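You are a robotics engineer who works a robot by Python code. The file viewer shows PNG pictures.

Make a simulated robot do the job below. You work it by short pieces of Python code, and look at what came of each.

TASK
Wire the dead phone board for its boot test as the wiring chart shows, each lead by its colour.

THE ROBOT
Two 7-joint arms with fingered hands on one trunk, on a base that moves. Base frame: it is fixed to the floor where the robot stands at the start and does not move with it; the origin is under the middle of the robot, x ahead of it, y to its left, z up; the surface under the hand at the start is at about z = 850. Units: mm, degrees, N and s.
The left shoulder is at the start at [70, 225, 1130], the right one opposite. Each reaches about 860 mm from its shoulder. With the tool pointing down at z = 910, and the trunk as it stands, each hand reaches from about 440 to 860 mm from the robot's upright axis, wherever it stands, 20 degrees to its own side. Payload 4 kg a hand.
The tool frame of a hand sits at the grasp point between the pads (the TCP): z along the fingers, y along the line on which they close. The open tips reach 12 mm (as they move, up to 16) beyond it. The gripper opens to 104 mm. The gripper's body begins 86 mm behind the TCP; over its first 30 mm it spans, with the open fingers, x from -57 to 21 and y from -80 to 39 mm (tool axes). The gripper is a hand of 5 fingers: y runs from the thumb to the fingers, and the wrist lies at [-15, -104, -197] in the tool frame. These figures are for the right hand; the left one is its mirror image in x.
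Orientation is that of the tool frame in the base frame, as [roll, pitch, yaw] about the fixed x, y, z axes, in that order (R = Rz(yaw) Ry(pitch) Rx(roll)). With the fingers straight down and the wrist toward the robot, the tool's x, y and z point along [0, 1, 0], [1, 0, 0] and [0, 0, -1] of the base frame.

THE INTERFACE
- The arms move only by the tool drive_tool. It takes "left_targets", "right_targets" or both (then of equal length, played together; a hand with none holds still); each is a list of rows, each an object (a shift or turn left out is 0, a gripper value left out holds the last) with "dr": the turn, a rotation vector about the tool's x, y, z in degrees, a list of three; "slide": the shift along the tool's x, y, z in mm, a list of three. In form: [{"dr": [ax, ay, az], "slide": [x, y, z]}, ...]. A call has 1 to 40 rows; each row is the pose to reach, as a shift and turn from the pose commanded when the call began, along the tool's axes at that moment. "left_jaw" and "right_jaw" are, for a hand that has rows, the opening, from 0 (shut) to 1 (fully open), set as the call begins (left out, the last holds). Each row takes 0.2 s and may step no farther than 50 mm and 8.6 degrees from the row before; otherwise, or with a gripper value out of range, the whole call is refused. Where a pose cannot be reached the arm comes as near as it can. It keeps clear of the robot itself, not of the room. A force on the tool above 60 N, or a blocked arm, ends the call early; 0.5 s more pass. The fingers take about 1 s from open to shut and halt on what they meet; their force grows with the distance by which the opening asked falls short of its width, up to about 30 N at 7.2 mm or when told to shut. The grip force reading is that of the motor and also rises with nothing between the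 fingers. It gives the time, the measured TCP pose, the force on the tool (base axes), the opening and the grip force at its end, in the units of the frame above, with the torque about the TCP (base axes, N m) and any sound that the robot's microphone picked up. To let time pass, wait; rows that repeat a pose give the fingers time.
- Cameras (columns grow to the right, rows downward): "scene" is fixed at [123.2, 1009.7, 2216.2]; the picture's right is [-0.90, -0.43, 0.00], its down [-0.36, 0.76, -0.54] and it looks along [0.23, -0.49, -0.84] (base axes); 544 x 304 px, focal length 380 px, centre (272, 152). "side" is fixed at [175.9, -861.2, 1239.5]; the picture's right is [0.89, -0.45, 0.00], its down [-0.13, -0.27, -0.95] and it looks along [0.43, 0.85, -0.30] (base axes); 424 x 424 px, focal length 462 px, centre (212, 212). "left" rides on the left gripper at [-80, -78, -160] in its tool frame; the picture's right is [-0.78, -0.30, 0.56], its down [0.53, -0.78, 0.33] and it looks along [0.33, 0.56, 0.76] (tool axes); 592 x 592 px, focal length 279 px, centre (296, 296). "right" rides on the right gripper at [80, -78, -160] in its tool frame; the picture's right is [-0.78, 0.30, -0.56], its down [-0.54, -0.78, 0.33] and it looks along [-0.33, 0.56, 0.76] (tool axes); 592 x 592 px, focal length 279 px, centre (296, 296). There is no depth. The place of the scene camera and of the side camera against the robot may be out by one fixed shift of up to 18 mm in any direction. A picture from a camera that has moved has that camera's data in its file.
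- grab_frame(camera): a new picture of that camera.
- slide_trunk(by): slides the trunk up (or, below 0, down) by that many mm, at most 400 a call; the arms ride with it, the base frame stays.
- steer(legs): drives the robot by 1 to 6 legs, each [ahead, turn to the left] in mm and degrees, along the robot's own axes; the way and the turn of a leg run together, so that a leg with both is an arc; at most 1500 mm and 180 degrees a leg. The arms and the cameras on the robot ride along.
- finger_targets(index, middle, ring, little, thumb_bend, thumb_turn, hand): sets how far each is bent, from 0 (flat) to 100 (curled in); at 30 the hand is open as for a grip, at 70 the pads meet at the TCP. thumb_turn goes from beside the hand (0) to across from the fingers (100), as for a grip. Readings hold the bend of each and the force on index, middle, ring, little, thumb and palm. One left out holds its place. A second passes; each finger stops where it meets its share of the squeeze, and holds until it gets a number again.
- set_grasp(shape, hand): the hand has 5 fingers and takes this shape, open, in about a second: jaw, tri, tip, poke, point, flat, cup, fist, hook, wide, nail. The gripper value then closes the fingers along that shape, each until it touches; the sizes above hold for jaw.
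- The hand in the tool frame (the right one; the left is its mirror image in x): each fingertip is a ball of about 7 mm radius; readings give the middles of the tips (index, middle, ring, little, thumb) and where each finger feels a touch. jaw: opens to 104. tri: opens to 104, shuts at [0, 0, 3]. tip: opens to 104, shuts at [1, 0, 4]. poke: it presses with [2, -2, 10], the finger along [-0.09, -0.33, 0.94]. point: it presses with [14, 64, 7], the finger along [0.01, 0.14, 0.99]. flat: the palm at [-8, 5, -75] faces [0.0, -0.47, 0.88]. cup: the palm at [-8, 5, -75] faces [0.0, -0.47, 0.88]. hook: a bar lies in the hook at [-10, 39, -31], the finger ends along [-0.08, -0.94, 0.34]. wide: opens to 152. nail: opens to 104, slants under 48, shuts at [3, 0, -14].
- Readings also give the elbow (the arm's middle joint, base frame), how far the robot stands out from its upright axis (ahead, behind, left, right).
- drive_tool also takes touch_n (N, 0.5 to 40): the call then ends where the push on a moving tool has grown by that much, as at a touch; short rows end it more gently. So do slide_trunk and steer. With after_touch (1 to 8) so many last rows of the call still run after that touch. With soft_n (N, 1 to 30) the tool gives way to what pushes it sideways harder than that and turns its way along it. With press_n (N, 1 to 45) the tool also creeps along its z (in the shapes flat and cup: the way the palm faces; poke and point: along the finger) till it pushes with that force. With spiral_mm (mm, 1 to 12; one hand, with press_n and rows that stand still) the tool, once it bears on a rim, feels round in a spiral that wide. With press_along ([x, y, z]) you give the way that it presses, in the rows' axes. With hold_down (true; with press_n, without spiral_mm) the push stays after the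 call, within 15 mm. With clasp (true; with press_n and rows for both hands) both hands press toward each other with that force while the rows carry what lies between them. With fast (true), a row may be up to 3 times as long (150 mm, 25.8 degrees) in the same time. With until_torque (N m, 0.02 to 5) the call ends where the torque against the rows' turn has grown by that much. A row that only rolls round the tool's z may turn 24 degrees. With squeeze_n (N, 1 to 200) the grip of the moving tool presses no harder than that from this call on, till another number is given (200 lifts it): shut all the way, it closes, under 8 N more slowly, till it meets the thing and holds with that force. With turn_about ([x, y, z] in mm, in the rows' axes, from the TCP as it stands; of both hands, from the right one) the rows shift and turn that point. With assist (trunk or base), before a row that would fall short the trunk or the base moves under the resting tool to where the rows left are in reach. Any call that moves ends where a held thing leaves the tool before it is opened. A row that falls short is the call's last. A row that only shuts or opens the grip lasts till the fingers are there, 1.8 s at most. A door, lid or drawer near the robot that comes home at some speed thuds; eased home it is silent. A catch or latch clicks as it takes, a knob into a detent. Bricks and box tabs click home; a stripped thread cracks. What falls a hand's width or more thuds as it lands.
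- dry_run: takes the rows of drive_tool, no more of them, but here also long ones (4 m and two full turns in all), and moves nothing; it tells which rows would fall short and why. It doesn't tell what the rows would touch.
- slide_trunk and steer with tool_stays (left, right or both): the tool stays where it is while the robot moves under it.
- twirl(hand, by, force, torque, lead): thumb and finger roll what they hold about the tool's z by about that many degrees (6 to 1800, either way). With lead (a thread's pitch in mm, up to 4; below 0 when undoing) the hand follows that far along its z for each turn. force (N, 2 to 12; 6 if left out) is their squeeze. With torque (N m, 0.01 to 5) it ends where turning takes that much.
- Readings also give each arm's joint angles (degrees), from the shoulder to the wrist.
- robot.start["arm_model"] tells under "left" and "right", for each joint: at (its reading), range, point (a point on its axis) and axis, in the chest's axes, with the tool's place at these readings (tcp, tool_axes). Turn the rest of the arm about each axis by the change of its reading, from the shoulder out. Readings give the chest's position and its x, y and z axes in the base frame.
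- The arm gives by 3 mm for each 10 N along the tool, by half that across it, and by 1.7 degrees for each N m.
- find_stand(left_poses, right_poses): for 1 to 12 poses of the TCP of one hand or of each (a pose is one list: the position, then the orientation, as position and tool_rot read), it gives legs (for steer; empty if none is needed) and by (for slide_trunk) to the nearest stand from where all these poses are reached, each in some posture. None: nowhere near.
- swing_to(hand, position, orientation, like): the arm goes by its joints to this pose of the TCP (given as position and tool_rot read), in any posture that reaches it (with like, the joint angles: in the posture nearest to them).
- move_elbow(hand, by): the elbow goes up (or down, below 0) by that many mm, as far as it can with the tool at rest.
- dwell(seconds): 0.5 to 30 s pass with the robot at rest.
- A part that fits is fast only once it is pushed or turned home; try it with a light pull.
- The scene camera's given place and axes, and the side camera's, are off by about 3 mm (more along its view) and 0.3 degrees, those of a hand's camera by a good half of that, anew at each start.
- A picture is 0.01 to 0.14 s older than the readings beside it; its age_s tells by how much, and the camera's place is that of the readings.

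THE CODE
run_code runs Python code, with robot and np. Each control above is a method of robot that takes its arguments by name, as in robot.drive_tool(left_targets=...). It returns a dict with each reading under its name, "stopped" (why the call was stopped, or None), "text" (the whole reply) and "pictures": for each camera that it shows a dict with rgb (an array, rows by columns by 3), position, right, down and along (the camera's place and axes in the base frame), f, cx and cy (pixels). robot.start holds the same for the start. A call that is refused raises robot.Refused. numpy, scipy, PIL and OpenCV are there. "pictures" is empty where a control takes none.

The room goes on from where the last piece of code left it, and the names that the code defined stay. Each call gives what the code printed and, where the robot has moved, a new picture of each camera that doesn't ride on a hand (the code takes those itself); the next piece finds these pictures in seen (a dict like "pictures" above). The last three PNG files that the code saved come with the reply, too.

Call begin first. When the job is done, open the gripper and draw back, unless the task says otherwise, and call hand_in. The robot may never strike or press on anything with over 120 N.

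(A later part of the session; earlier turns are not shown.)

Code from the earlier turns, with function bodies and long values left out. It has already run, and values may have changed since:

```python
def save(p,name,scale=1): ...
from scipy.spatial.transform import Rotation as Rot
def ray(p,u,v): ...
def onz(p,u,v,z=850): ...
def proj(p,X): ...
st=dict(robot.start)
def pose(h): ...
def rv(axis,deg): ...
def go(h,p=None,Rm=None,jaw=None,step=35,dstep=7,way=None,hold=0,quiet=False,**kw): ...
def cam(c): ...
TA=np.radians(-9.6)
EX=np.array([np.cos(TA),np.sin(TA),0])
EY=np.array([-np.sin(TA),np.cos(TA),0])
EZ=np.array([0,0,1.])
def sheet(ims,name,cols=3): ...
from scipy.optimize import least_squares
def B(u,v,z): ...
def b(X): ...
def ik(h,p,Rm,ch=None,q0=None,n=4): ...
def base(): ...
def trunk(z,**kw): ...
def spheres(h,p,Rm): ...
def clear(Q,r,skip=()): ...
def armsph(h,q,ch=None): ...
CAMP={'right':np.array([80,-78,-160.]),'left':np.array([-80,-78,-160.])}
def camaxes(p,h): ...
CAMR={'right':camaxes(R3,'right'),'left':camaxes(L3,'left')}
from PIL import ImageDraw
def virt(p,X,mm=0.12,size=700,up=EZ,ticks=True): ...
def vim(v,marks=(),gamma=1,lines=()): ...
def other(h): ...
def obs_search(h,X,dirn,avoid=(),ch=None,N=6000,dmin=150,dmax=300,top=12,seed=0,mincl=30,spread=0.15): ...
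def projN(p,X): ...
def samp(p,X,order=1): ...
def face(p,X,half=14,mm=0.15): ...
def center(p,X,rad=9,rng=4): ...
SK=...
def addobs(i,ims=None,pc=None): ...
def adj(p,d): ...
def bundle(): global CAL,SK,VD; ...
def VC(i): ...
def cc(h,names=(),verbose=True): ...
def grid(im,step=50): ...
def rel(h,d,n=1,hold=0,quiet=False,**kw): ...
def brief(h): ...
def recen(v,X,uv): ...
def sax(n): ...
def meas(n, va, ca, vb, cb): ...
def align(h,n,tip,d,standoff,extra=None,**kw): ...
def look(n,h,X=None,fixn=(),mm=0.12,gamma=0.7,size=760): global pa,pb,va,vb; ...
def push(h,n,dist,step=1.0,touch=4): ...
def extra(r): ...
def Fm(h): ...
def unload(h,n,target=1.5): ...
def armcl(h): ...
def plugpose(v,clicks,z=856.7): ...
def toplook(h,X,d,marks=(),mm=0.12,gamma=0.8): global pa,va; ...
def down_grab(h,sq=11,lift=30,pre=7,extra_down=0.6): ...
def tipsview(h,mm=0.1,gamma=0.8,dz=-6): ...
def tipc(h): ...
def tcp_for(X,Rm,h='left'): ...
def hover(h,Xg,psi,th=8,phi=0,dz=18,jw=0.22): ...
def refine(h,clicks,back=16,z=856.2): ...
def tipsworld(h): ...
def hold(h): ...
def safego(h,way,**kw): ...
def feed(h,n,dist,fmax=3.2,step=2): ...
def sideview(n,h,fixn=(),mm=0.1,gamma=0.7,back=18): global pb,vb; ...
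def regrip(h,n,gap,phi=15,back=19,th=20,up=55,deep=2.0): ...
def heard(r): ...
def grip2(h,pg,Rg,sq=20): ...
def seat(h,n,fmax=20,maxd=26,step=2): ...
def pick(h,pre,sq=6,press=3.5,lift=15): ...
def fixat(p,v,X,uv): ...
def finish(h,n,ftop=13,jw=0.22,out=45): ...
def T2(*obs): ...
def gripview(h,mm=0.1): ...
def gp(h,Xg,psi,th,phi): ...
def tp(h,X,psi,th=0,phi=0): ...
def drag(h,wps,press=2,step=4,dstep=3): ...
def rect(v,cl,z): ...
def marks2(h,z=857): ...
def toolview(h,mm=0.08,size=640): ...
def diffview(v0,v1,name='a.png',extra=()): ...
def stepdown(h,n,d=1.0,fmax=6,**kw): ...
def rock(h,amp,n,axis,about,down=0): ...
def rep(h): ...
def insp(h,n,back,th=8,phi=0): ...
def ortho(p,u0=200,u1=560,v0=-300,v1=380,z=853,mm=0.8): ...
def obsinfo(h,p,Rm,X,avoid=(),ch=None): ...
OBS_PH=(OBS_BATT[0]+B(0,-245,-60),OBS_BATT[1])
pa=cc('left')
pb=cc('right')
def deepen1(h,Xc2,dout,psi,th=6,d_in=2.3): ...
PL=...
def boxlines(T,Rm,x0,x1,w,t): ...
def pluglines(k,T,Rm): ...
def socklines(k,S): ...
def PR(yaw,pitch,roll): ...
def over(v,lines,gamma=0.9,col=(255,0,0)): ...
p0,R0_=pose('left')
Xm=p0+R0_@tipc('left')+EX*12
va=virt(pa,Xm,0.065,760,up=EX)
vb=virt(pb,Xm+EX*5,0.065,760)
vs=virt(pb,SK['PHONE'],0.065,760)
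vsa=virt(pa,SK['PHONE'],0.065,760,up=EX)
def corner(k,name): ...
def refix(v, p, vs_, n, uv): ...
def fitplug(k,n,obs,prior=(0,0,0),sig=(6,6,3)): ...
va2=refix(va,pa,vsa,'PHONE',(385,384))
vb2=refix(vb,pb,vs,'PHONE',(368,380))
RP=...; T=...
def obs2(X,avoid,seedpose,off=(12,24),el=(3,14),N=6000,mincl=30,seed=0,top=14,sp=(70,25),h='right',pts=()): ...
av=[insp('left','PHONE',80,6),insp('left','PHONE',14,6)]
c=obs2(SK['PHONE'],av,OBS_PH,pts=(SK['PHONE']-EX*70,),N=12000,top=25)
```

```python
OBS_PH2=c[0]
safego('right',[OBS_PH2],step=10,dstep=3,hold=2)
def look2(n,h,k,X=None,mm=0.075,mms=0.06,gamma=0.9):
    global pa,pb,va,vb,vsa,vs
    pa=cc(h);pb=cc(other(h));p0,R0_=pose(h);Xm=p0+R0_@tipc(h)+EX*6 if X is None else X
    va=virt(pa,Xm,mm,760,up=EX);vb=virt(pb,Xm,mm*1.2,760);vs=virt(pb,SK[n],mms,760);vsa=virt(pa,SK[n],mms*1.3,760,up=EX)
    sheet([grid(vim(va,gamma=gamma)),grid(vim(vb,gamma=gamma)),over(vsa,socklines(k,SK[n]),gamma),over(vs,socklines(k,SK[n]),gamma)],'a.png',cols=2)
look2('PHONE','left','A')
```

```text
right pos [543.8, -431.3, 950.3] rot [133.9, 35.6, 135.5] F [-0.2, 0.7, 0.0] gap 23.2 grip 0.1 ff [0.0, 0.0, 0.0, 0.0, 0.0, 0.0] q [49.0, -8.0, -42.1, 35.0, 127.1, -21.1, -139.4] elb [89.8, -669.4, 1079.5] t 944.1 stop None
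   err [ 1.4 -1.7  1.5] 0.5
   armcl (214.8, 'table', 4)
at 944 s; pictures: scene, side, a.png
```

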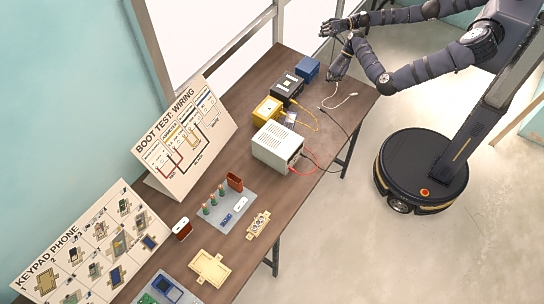

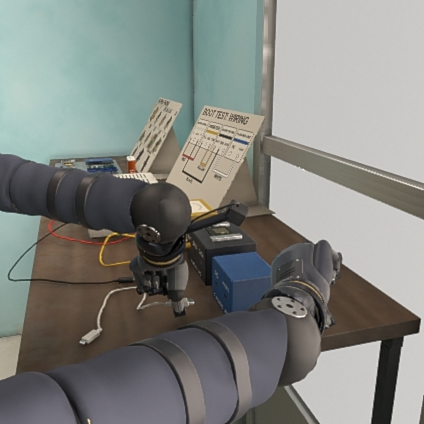

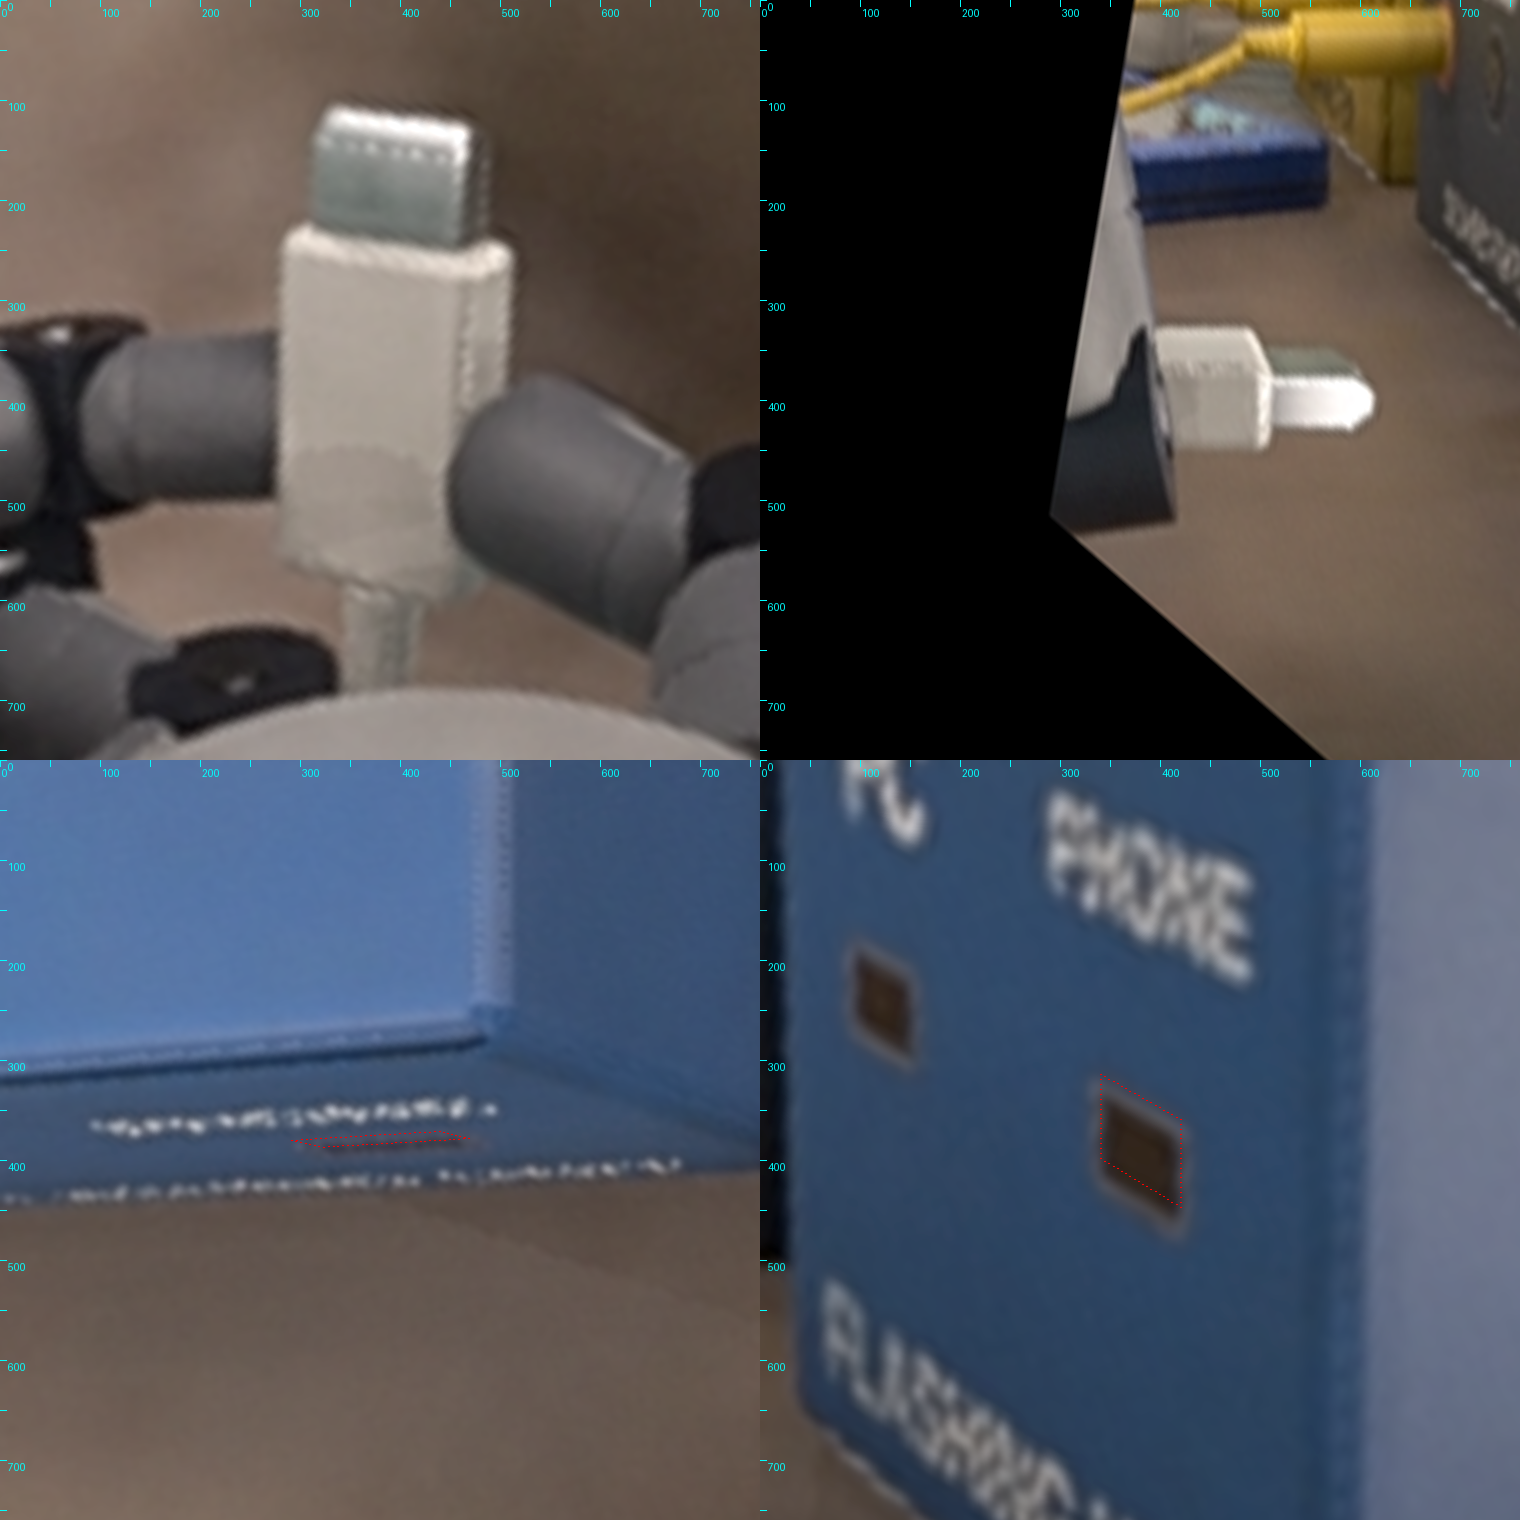

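```python
PL['A']=dict(shell=(9.8,12,4.5),body=(26.3,15.6,7.6),sock=(12.8,5.3))
va2=refix(va,pa,vsa,'PHONE',(384,384));vb2=refix(vb,pb,vs,'PHONE',(378,396))
T,RP,x=fitplug('A','PHONE',[(va2,dict(bflt=(282,248),bfrt=(468,274),bblt=(278,565),bbrt=(447,603),bfrb=(514,246),sblt=(311,240),sbrt=(457,262)),4),
                            (vb2,dict(sfrc=(615,402),sbrt=(511,376),sbrb=(511,429),bfrt=(511,369),bfrb=(511,449),bflt=(489,327)),3)],prior=(0,-2,0),sig=(6,0.7,3))
sheet([over(va2,pluglines('A',T,RP)),over(vb2,pluglines('A',T,RP))],'a.png')
```

```text
tip-socket [-52.73, -2.77, 0.0] yaw,pitch,roll [-1.3, -0.7, -1.9] rms 1.11
at 944 s; pictures: a.png
```

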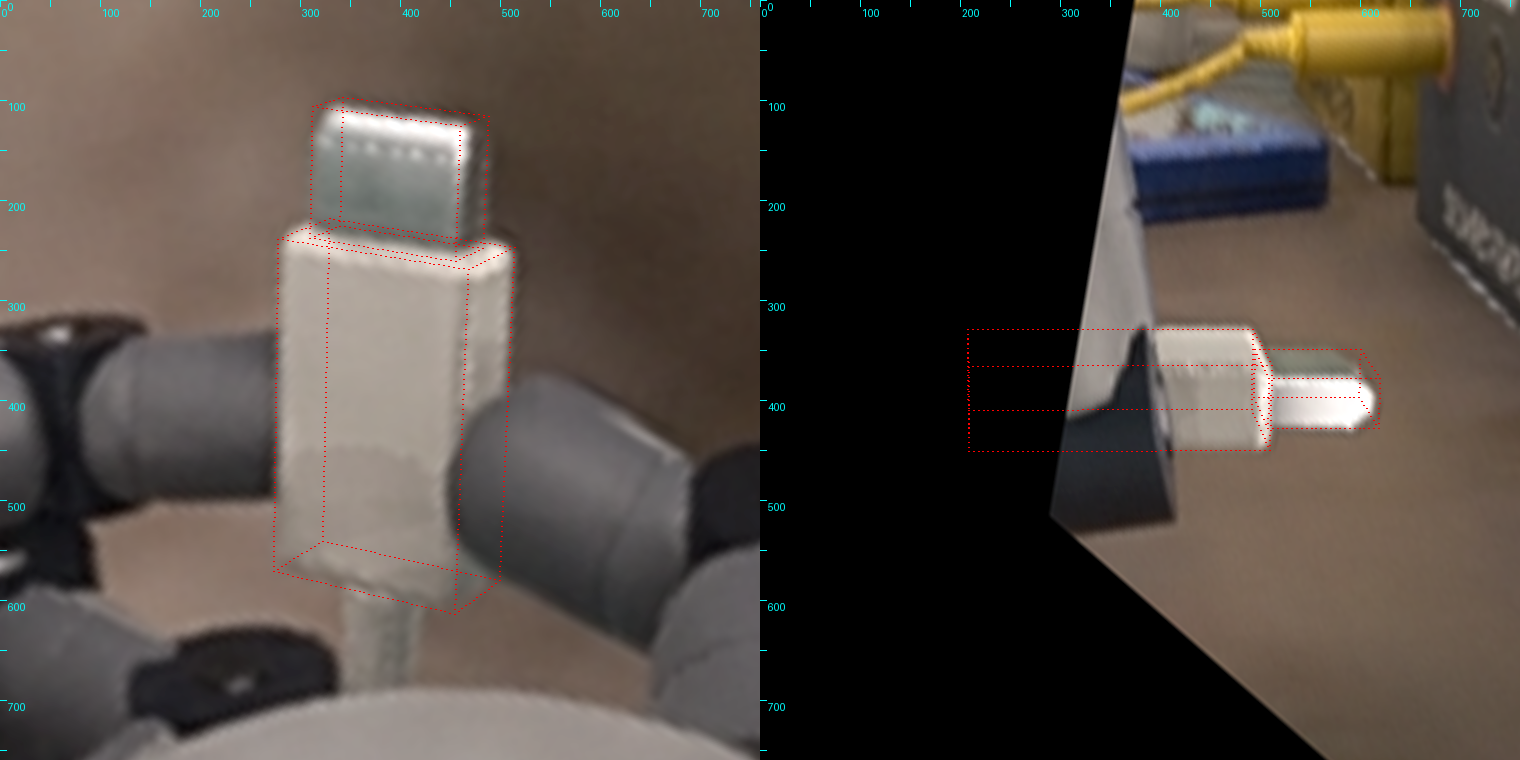

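```python
def align3(h,n,T,RP,standoff,**kw):
    p0,R0_=pose(h);dR=PR(0,0,0)@RP.T;goal=SK[n]-EX*standoff;p1=goal+dR@(p0-T)
    go(h,p1,dR@R0_,step=4,dstep=2,hold=2,quiet=True,**kw);brief(h);return goal
T=align3('left','PHONE',T,PR(-1.5,-1.3,-1.5),50)
rel('left',EX*45,9,hold=2)
def look3(n,h,k,T,RP=None,mm=0.06,gamma=0.9):
    global pa,pb,va,vb
    RP=PR(0,0,0) if RP is None else RP
    pa=cc(h);pb=cc(other(h));va=virt(pa,SK[n]-EX*14,0.09,760,up=EX);vb=virt(pb,SK[n]-EX*6,mm,760)
    f0,f1=FACE[n]
    sheet([over(va,pluglines(k,T,RP)[12:]+[(f0,f1),(f0,f0+EX*30)],gamma),over(vb,pluglines(k,T,RP)+socklines(k,SK[n]),gamma),grid(vim(va,gamma=gamma)),grid(vim(vb,gamma=gamma))],'a.png',cols=2)
    print('socket px',proj(vb,SK[n]))
FACE={'PHONE':(B(524.2,-211.5,925.5),B(524.2,-114,925.5))}
T=SK['PHONE']-EX*5
look3('PHONE','left','A',T)
```

```text
left pos [ 446.6 -184.2  872.7] F [ 0.9  0.2 -0.8] M [0.0, -0.02, -0.01] gap 8.3 grip 13.6 ff [13.7, 0.0, 0.0, 0.1, 13.6, 0.0] t 945.0 stop None
left pos [ 491.4 -183.5  871.5] F [-0.1  0.2  0.3] M [0.02, -0.01, -0.03] gap 8.3 grip 14.0 ff [13.5, 0.1, 0.1, 0.0, 13.4, 0.0] t 947.3 stop None
socket px [472.3 371.2]
at 947 s; pictures: scene, side, a.png
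```

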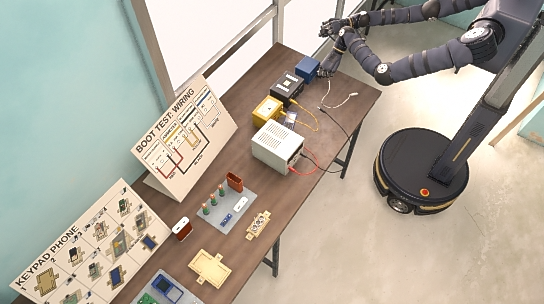

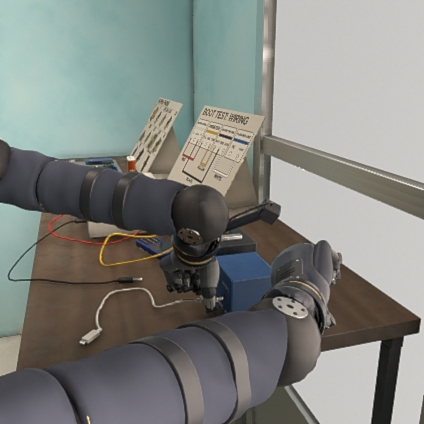

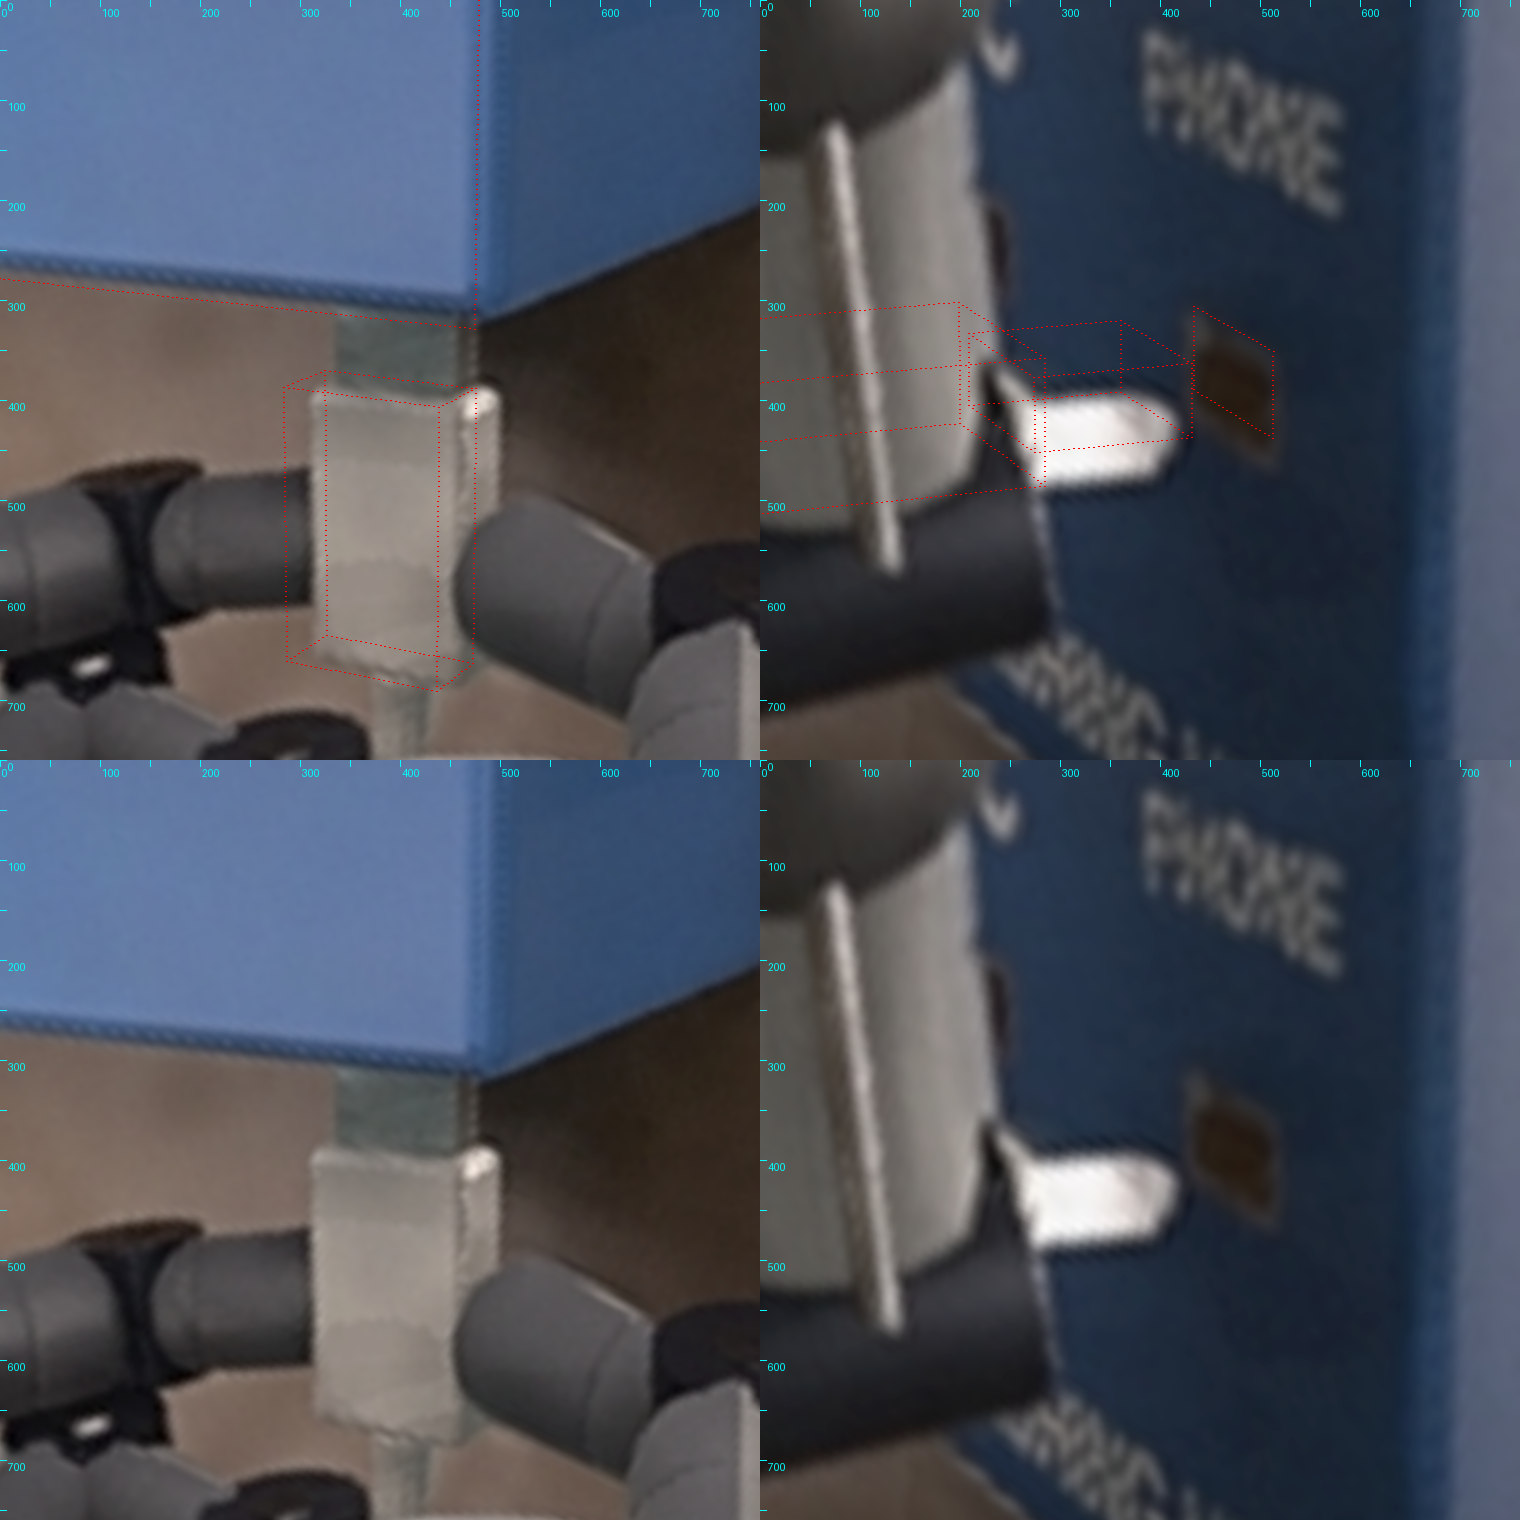

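```python
vsaF=refix(vsa,pa,vsa,'PHONE',(384,384))
E0=[onz(vsaF,*c_,925) for c_ in [(494,20),(494,230)]];print([b(x) for x in E0])
F0=[onz(vsaF,*c_,925) for c_ in [(20,308),(450,272)]];print([b(x) for x in F0])
E1=[onz(va,*c_,925) for c_ in [(487,20),(486,290)]];print([b(x) for x in E1])
F1=[onz(va,*c_,925) for c_ in [(20,258),(450,306)]];print([b(x) for x in F1])
dcam=B(np.mean([b(x)[0] for x in F0])-np.mean([b(x)[0] for x in F1]),np.mean([b(x)[1] for x in E0])-np.mean([b(x)[1] for x in E1]),0);print('cam shift',b(dcam))
EDGE={'PHONE':(np.mean([b(x)[0] for x in F0]),np.mean([b(x)[1] for x in E0]))}
va2=dict(va);va2['position']=va['position']+dcam
vb2=refix(vb,pb,vb,'PHONE',(470,388))
T,RP,x=fitplug('A','PHONE',[(va2,dict(bflt=(310,394),bfrt=(462,414),bblt=(311,657),bbrt=(459,685),bfrb=(501,393)),4),
                            (vb2,dict(sfrc=(424,428),sbrt=(268,404),sbrb=(272,486)),4)],prior=(0,0,0),sig=(1,0.7,1))
sheet([over(va2,pluglines('A',T,RP)),over(vb2,pluglines('A',T,RP)+socklines('A',SK['PHONE']))],'a.png')
```

```text
[array([ 540.6, -210.7,  925. ]), array([ 528.1, -210.7,  925. ])]
[array([ 525.8, -176.9,  925. ]), array([ 525.8, -207.8,  925. ])]
[array([ 544.2, -211.9,  925. ]), array([ 526.8, -212. ,  925. ])]
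[array([ 525.8, -173.8,  925. ]), array([ 525.5, -209.4,  925. ])]
cam shift [0.2 1.3 0. ]
tip-socket [-5.19, -0.62, -0.66] yaw,pitch,roll [-0.3, 1.0, -0.7] rms 0.97
at 947 s; pictures: a.png
```

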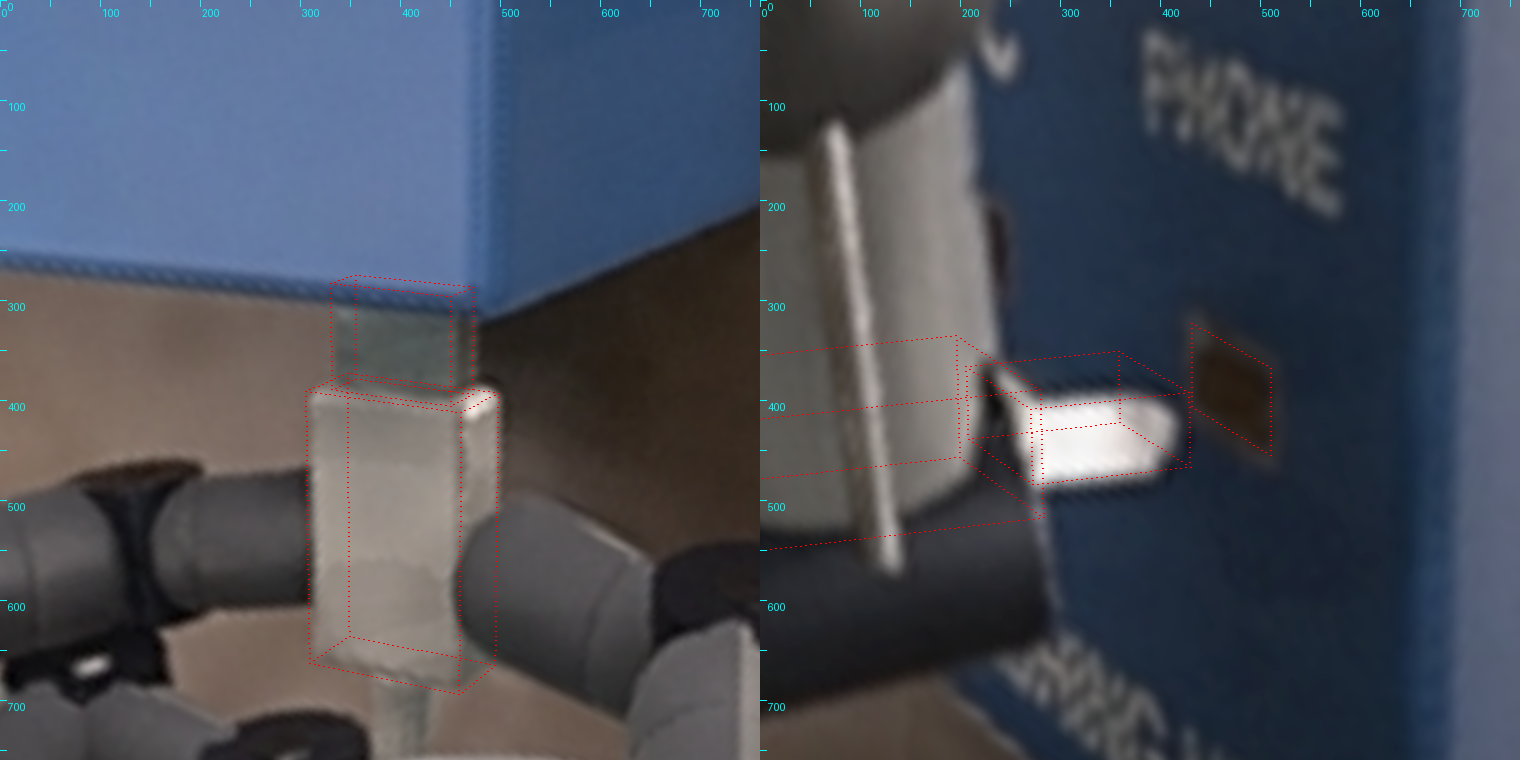

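```python
rel('left',B(2,0.6,0.65),2,hold=2,quiet=True);brief('left')
im0=sideview('PHONE','left',mm=0.06,gamma=0.8,back=6)
feed('left','PHONE',8,fmax=3,step=1.5)
im1=sideview('PHONE','left',mm=0.06,gamma=0.8,back=6)
sheet([im0,im1,grid(vim(toolview('left',0.1,760)))],'a.png')
```

```text
left pos [ 493.2 -183.2  873.1] F [ 0.1  0.6 -0.1] M [0.0, 0.0, -0.05] gap 8.3 grip 14.3 ff [13.7, 0.0, 0.0, 0.0, 13.5, 0.0] t 948.2 stop None
   [ 2.1 -0.5 -0.8] F [-0.1  0.   0.3] ff [13.7, 0.0, 0.0, 0.0, 13.5, 0.0] 8.3 
   [ 2.6  0.9 -0.1] F [-0.1  0.2 -0.2] ff [13.6, 0.0, 0.1, 0.0, 13.5, 0.1] 8.3 
   [ 4.  -0.1 -0.1] F [-0.6  0.1  0.2] ff [13.6, 0.0, 0.0, 0.0, 13.5, 0.0] 8.3 
   [ 5.  -0.1  0.1] F [-3.  -0.4 -0.5] ff [14.4, 0.1, 0.0, 0.0, 14.9, 0.0] 8.3 
   [6.5 0.6 0.2] F [-3.  -1.3 -0.5] ff [14.5, 0.0, 0.1, 0.0, 15.4, 0.1] 8.3
at 953 s; pictures: scene, side
```

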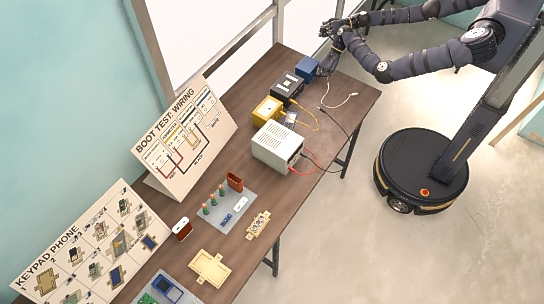

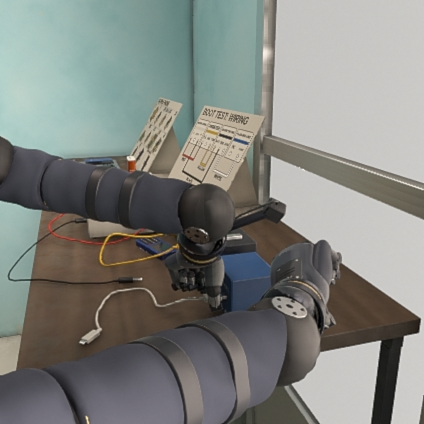

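```python
sheet([im0,im1],'a.png');grid(vim(toolview('left',0.1,600))).save('b.png')
```

```text
at 953 s; pictures: a.png, b.png
```

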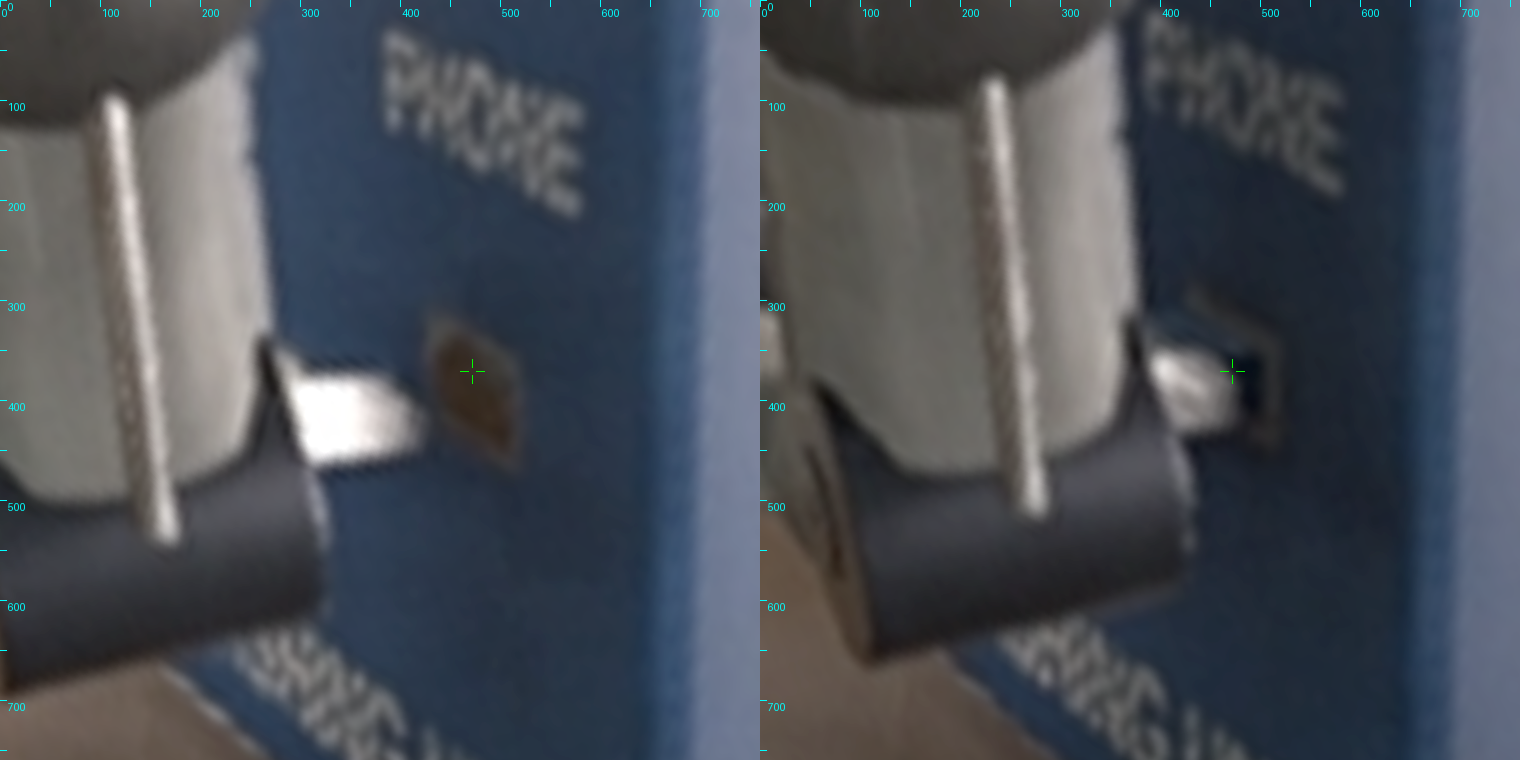

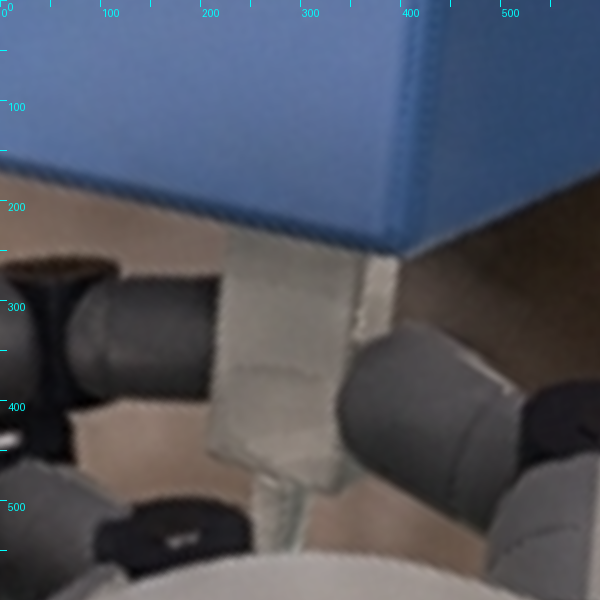

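```python
sn=seat('left','PHONE',fmax=16,maxd=12,step=1.2);print(sn)
im1=sideview('PHONE','left',mm=0.07,gamma=0.7,back=10)
sheet([im1,grid(vim(toolview('left',0.1,760)))],'a.png')
```

```text
[-0.3 -0.8 -0.9] F [-4.3 -0.9 -0.5] ff [14.4, 0.0, 0.1, 0.0, 15.6, 0.0] 8.3 [] 
   [ 0.7 -1.2 -0.4] F [-5.3 -0.4 -0.3] ff [14.1, 0.0, 0.0, 0.0, 15.1, 0.1] 8.3 [] 
   [ 1.3 -1.5 -0.2] F [-5.9 -0.3  0.1] ff [14.2, 0.1, 0.1, 0.0, 14.4, 0.1] 8.3 [] 
   [ 2.1 -2.2 -0.5] F [-7.2  0.  -0.7] ff [13.9, 0.0, 0.0, 0.0, 14.7, 0.1] 8.5 [] 
   [ 4.1 -2.  -2.2] F [-8.1 -0.9 -0.6] ff [13.7, 0.1, 0.0, 0.0, 14.8, 0.1] 8.5 [] 
   [ 4.4 -1.9 -2.2] F [-10.   -0.6  -0. ] ff [13.6, 0.0, 0.0, 0.1, 15.0, 0.0] 8.5 [] 
   [ 4.7 -1.3 -2.2] F [-11.   -0.7  -0.4] ff [13.8, 0.0, 0.1, 0.1, 14.7, 0.0] 8.6 [] 
   [ 7.4 -2.1 -2. ] F [-9.4 -0.3  0.1] ff [13.9, 0.0, 0.1, 0.0, 14.8, 0.0] 8.6 ['heard: snap'] 
   after [ 8.4 -1.3 -1.7] [-10.5  -1.6   0.1] []
True
at 963 s; pictures: scene, side, a.png
```

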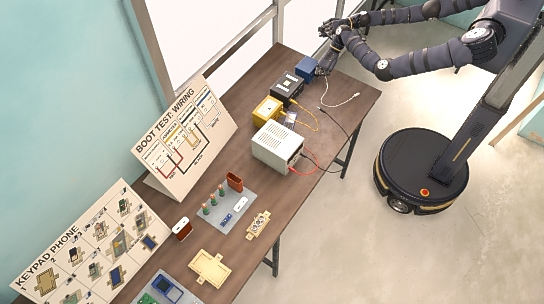

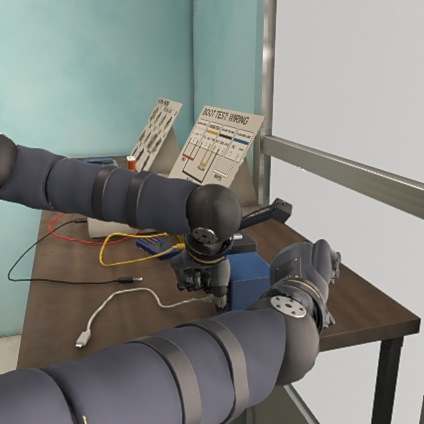

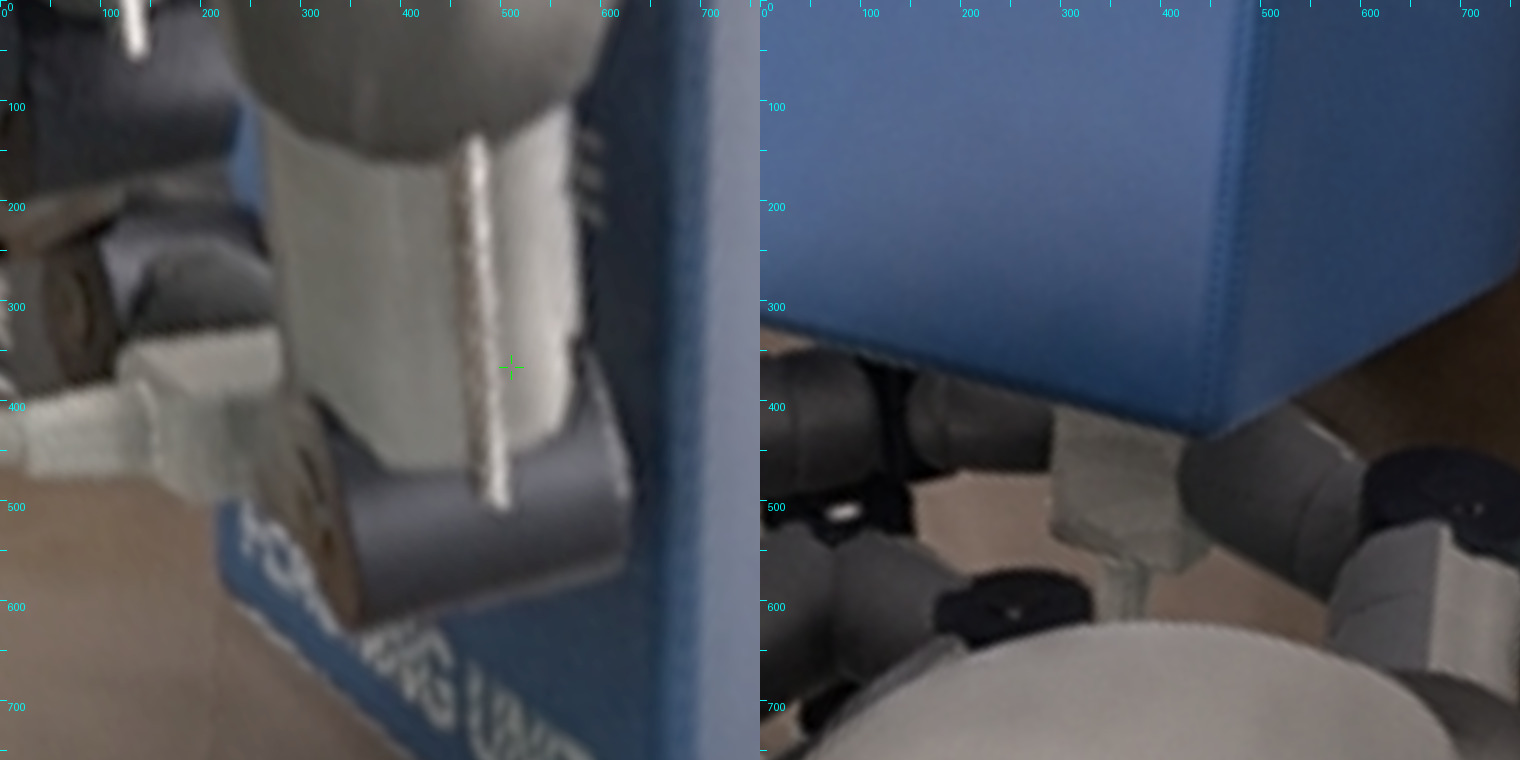

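```python
finish('left','PHONE',ftop=12,jw=0.28,out=60)
im1=sideview('PHONE','left',mm=0.08,gamma=0.7,back=12)
im1.save('a.png');save(cam('side'),'d.png',2)
```

```text
push [-13.3  -1.5  -0.2] []
   pull [-4.2 -0.2  0.2] []
   pull [ 0.9 -0.4 -0.5] []
   pull [ 3.  -1.  -0.1] []
left pos [ 505.  -184.2  872.7] F [ 0.6 -0.9 -0.1] M [-0.01, 0.04, 0.0] gap 29.9 grip 0.0 ff [0.0, 0.0, 0.0, 0.0, 0.0, 0.0] t 969.8 stop None
left pos [ 497.9 -185.6  932.4] F [-0.4  0.2 -0.5] M [0.02, 0.01, 0.03] gap 29.9 grip 0.0 ff [0.0, 0.1, 0.1, 0.0, 0.0, 0.0] t 972.5 stop None
at 973 s; pictures: scene, side, a.png, d.png
```

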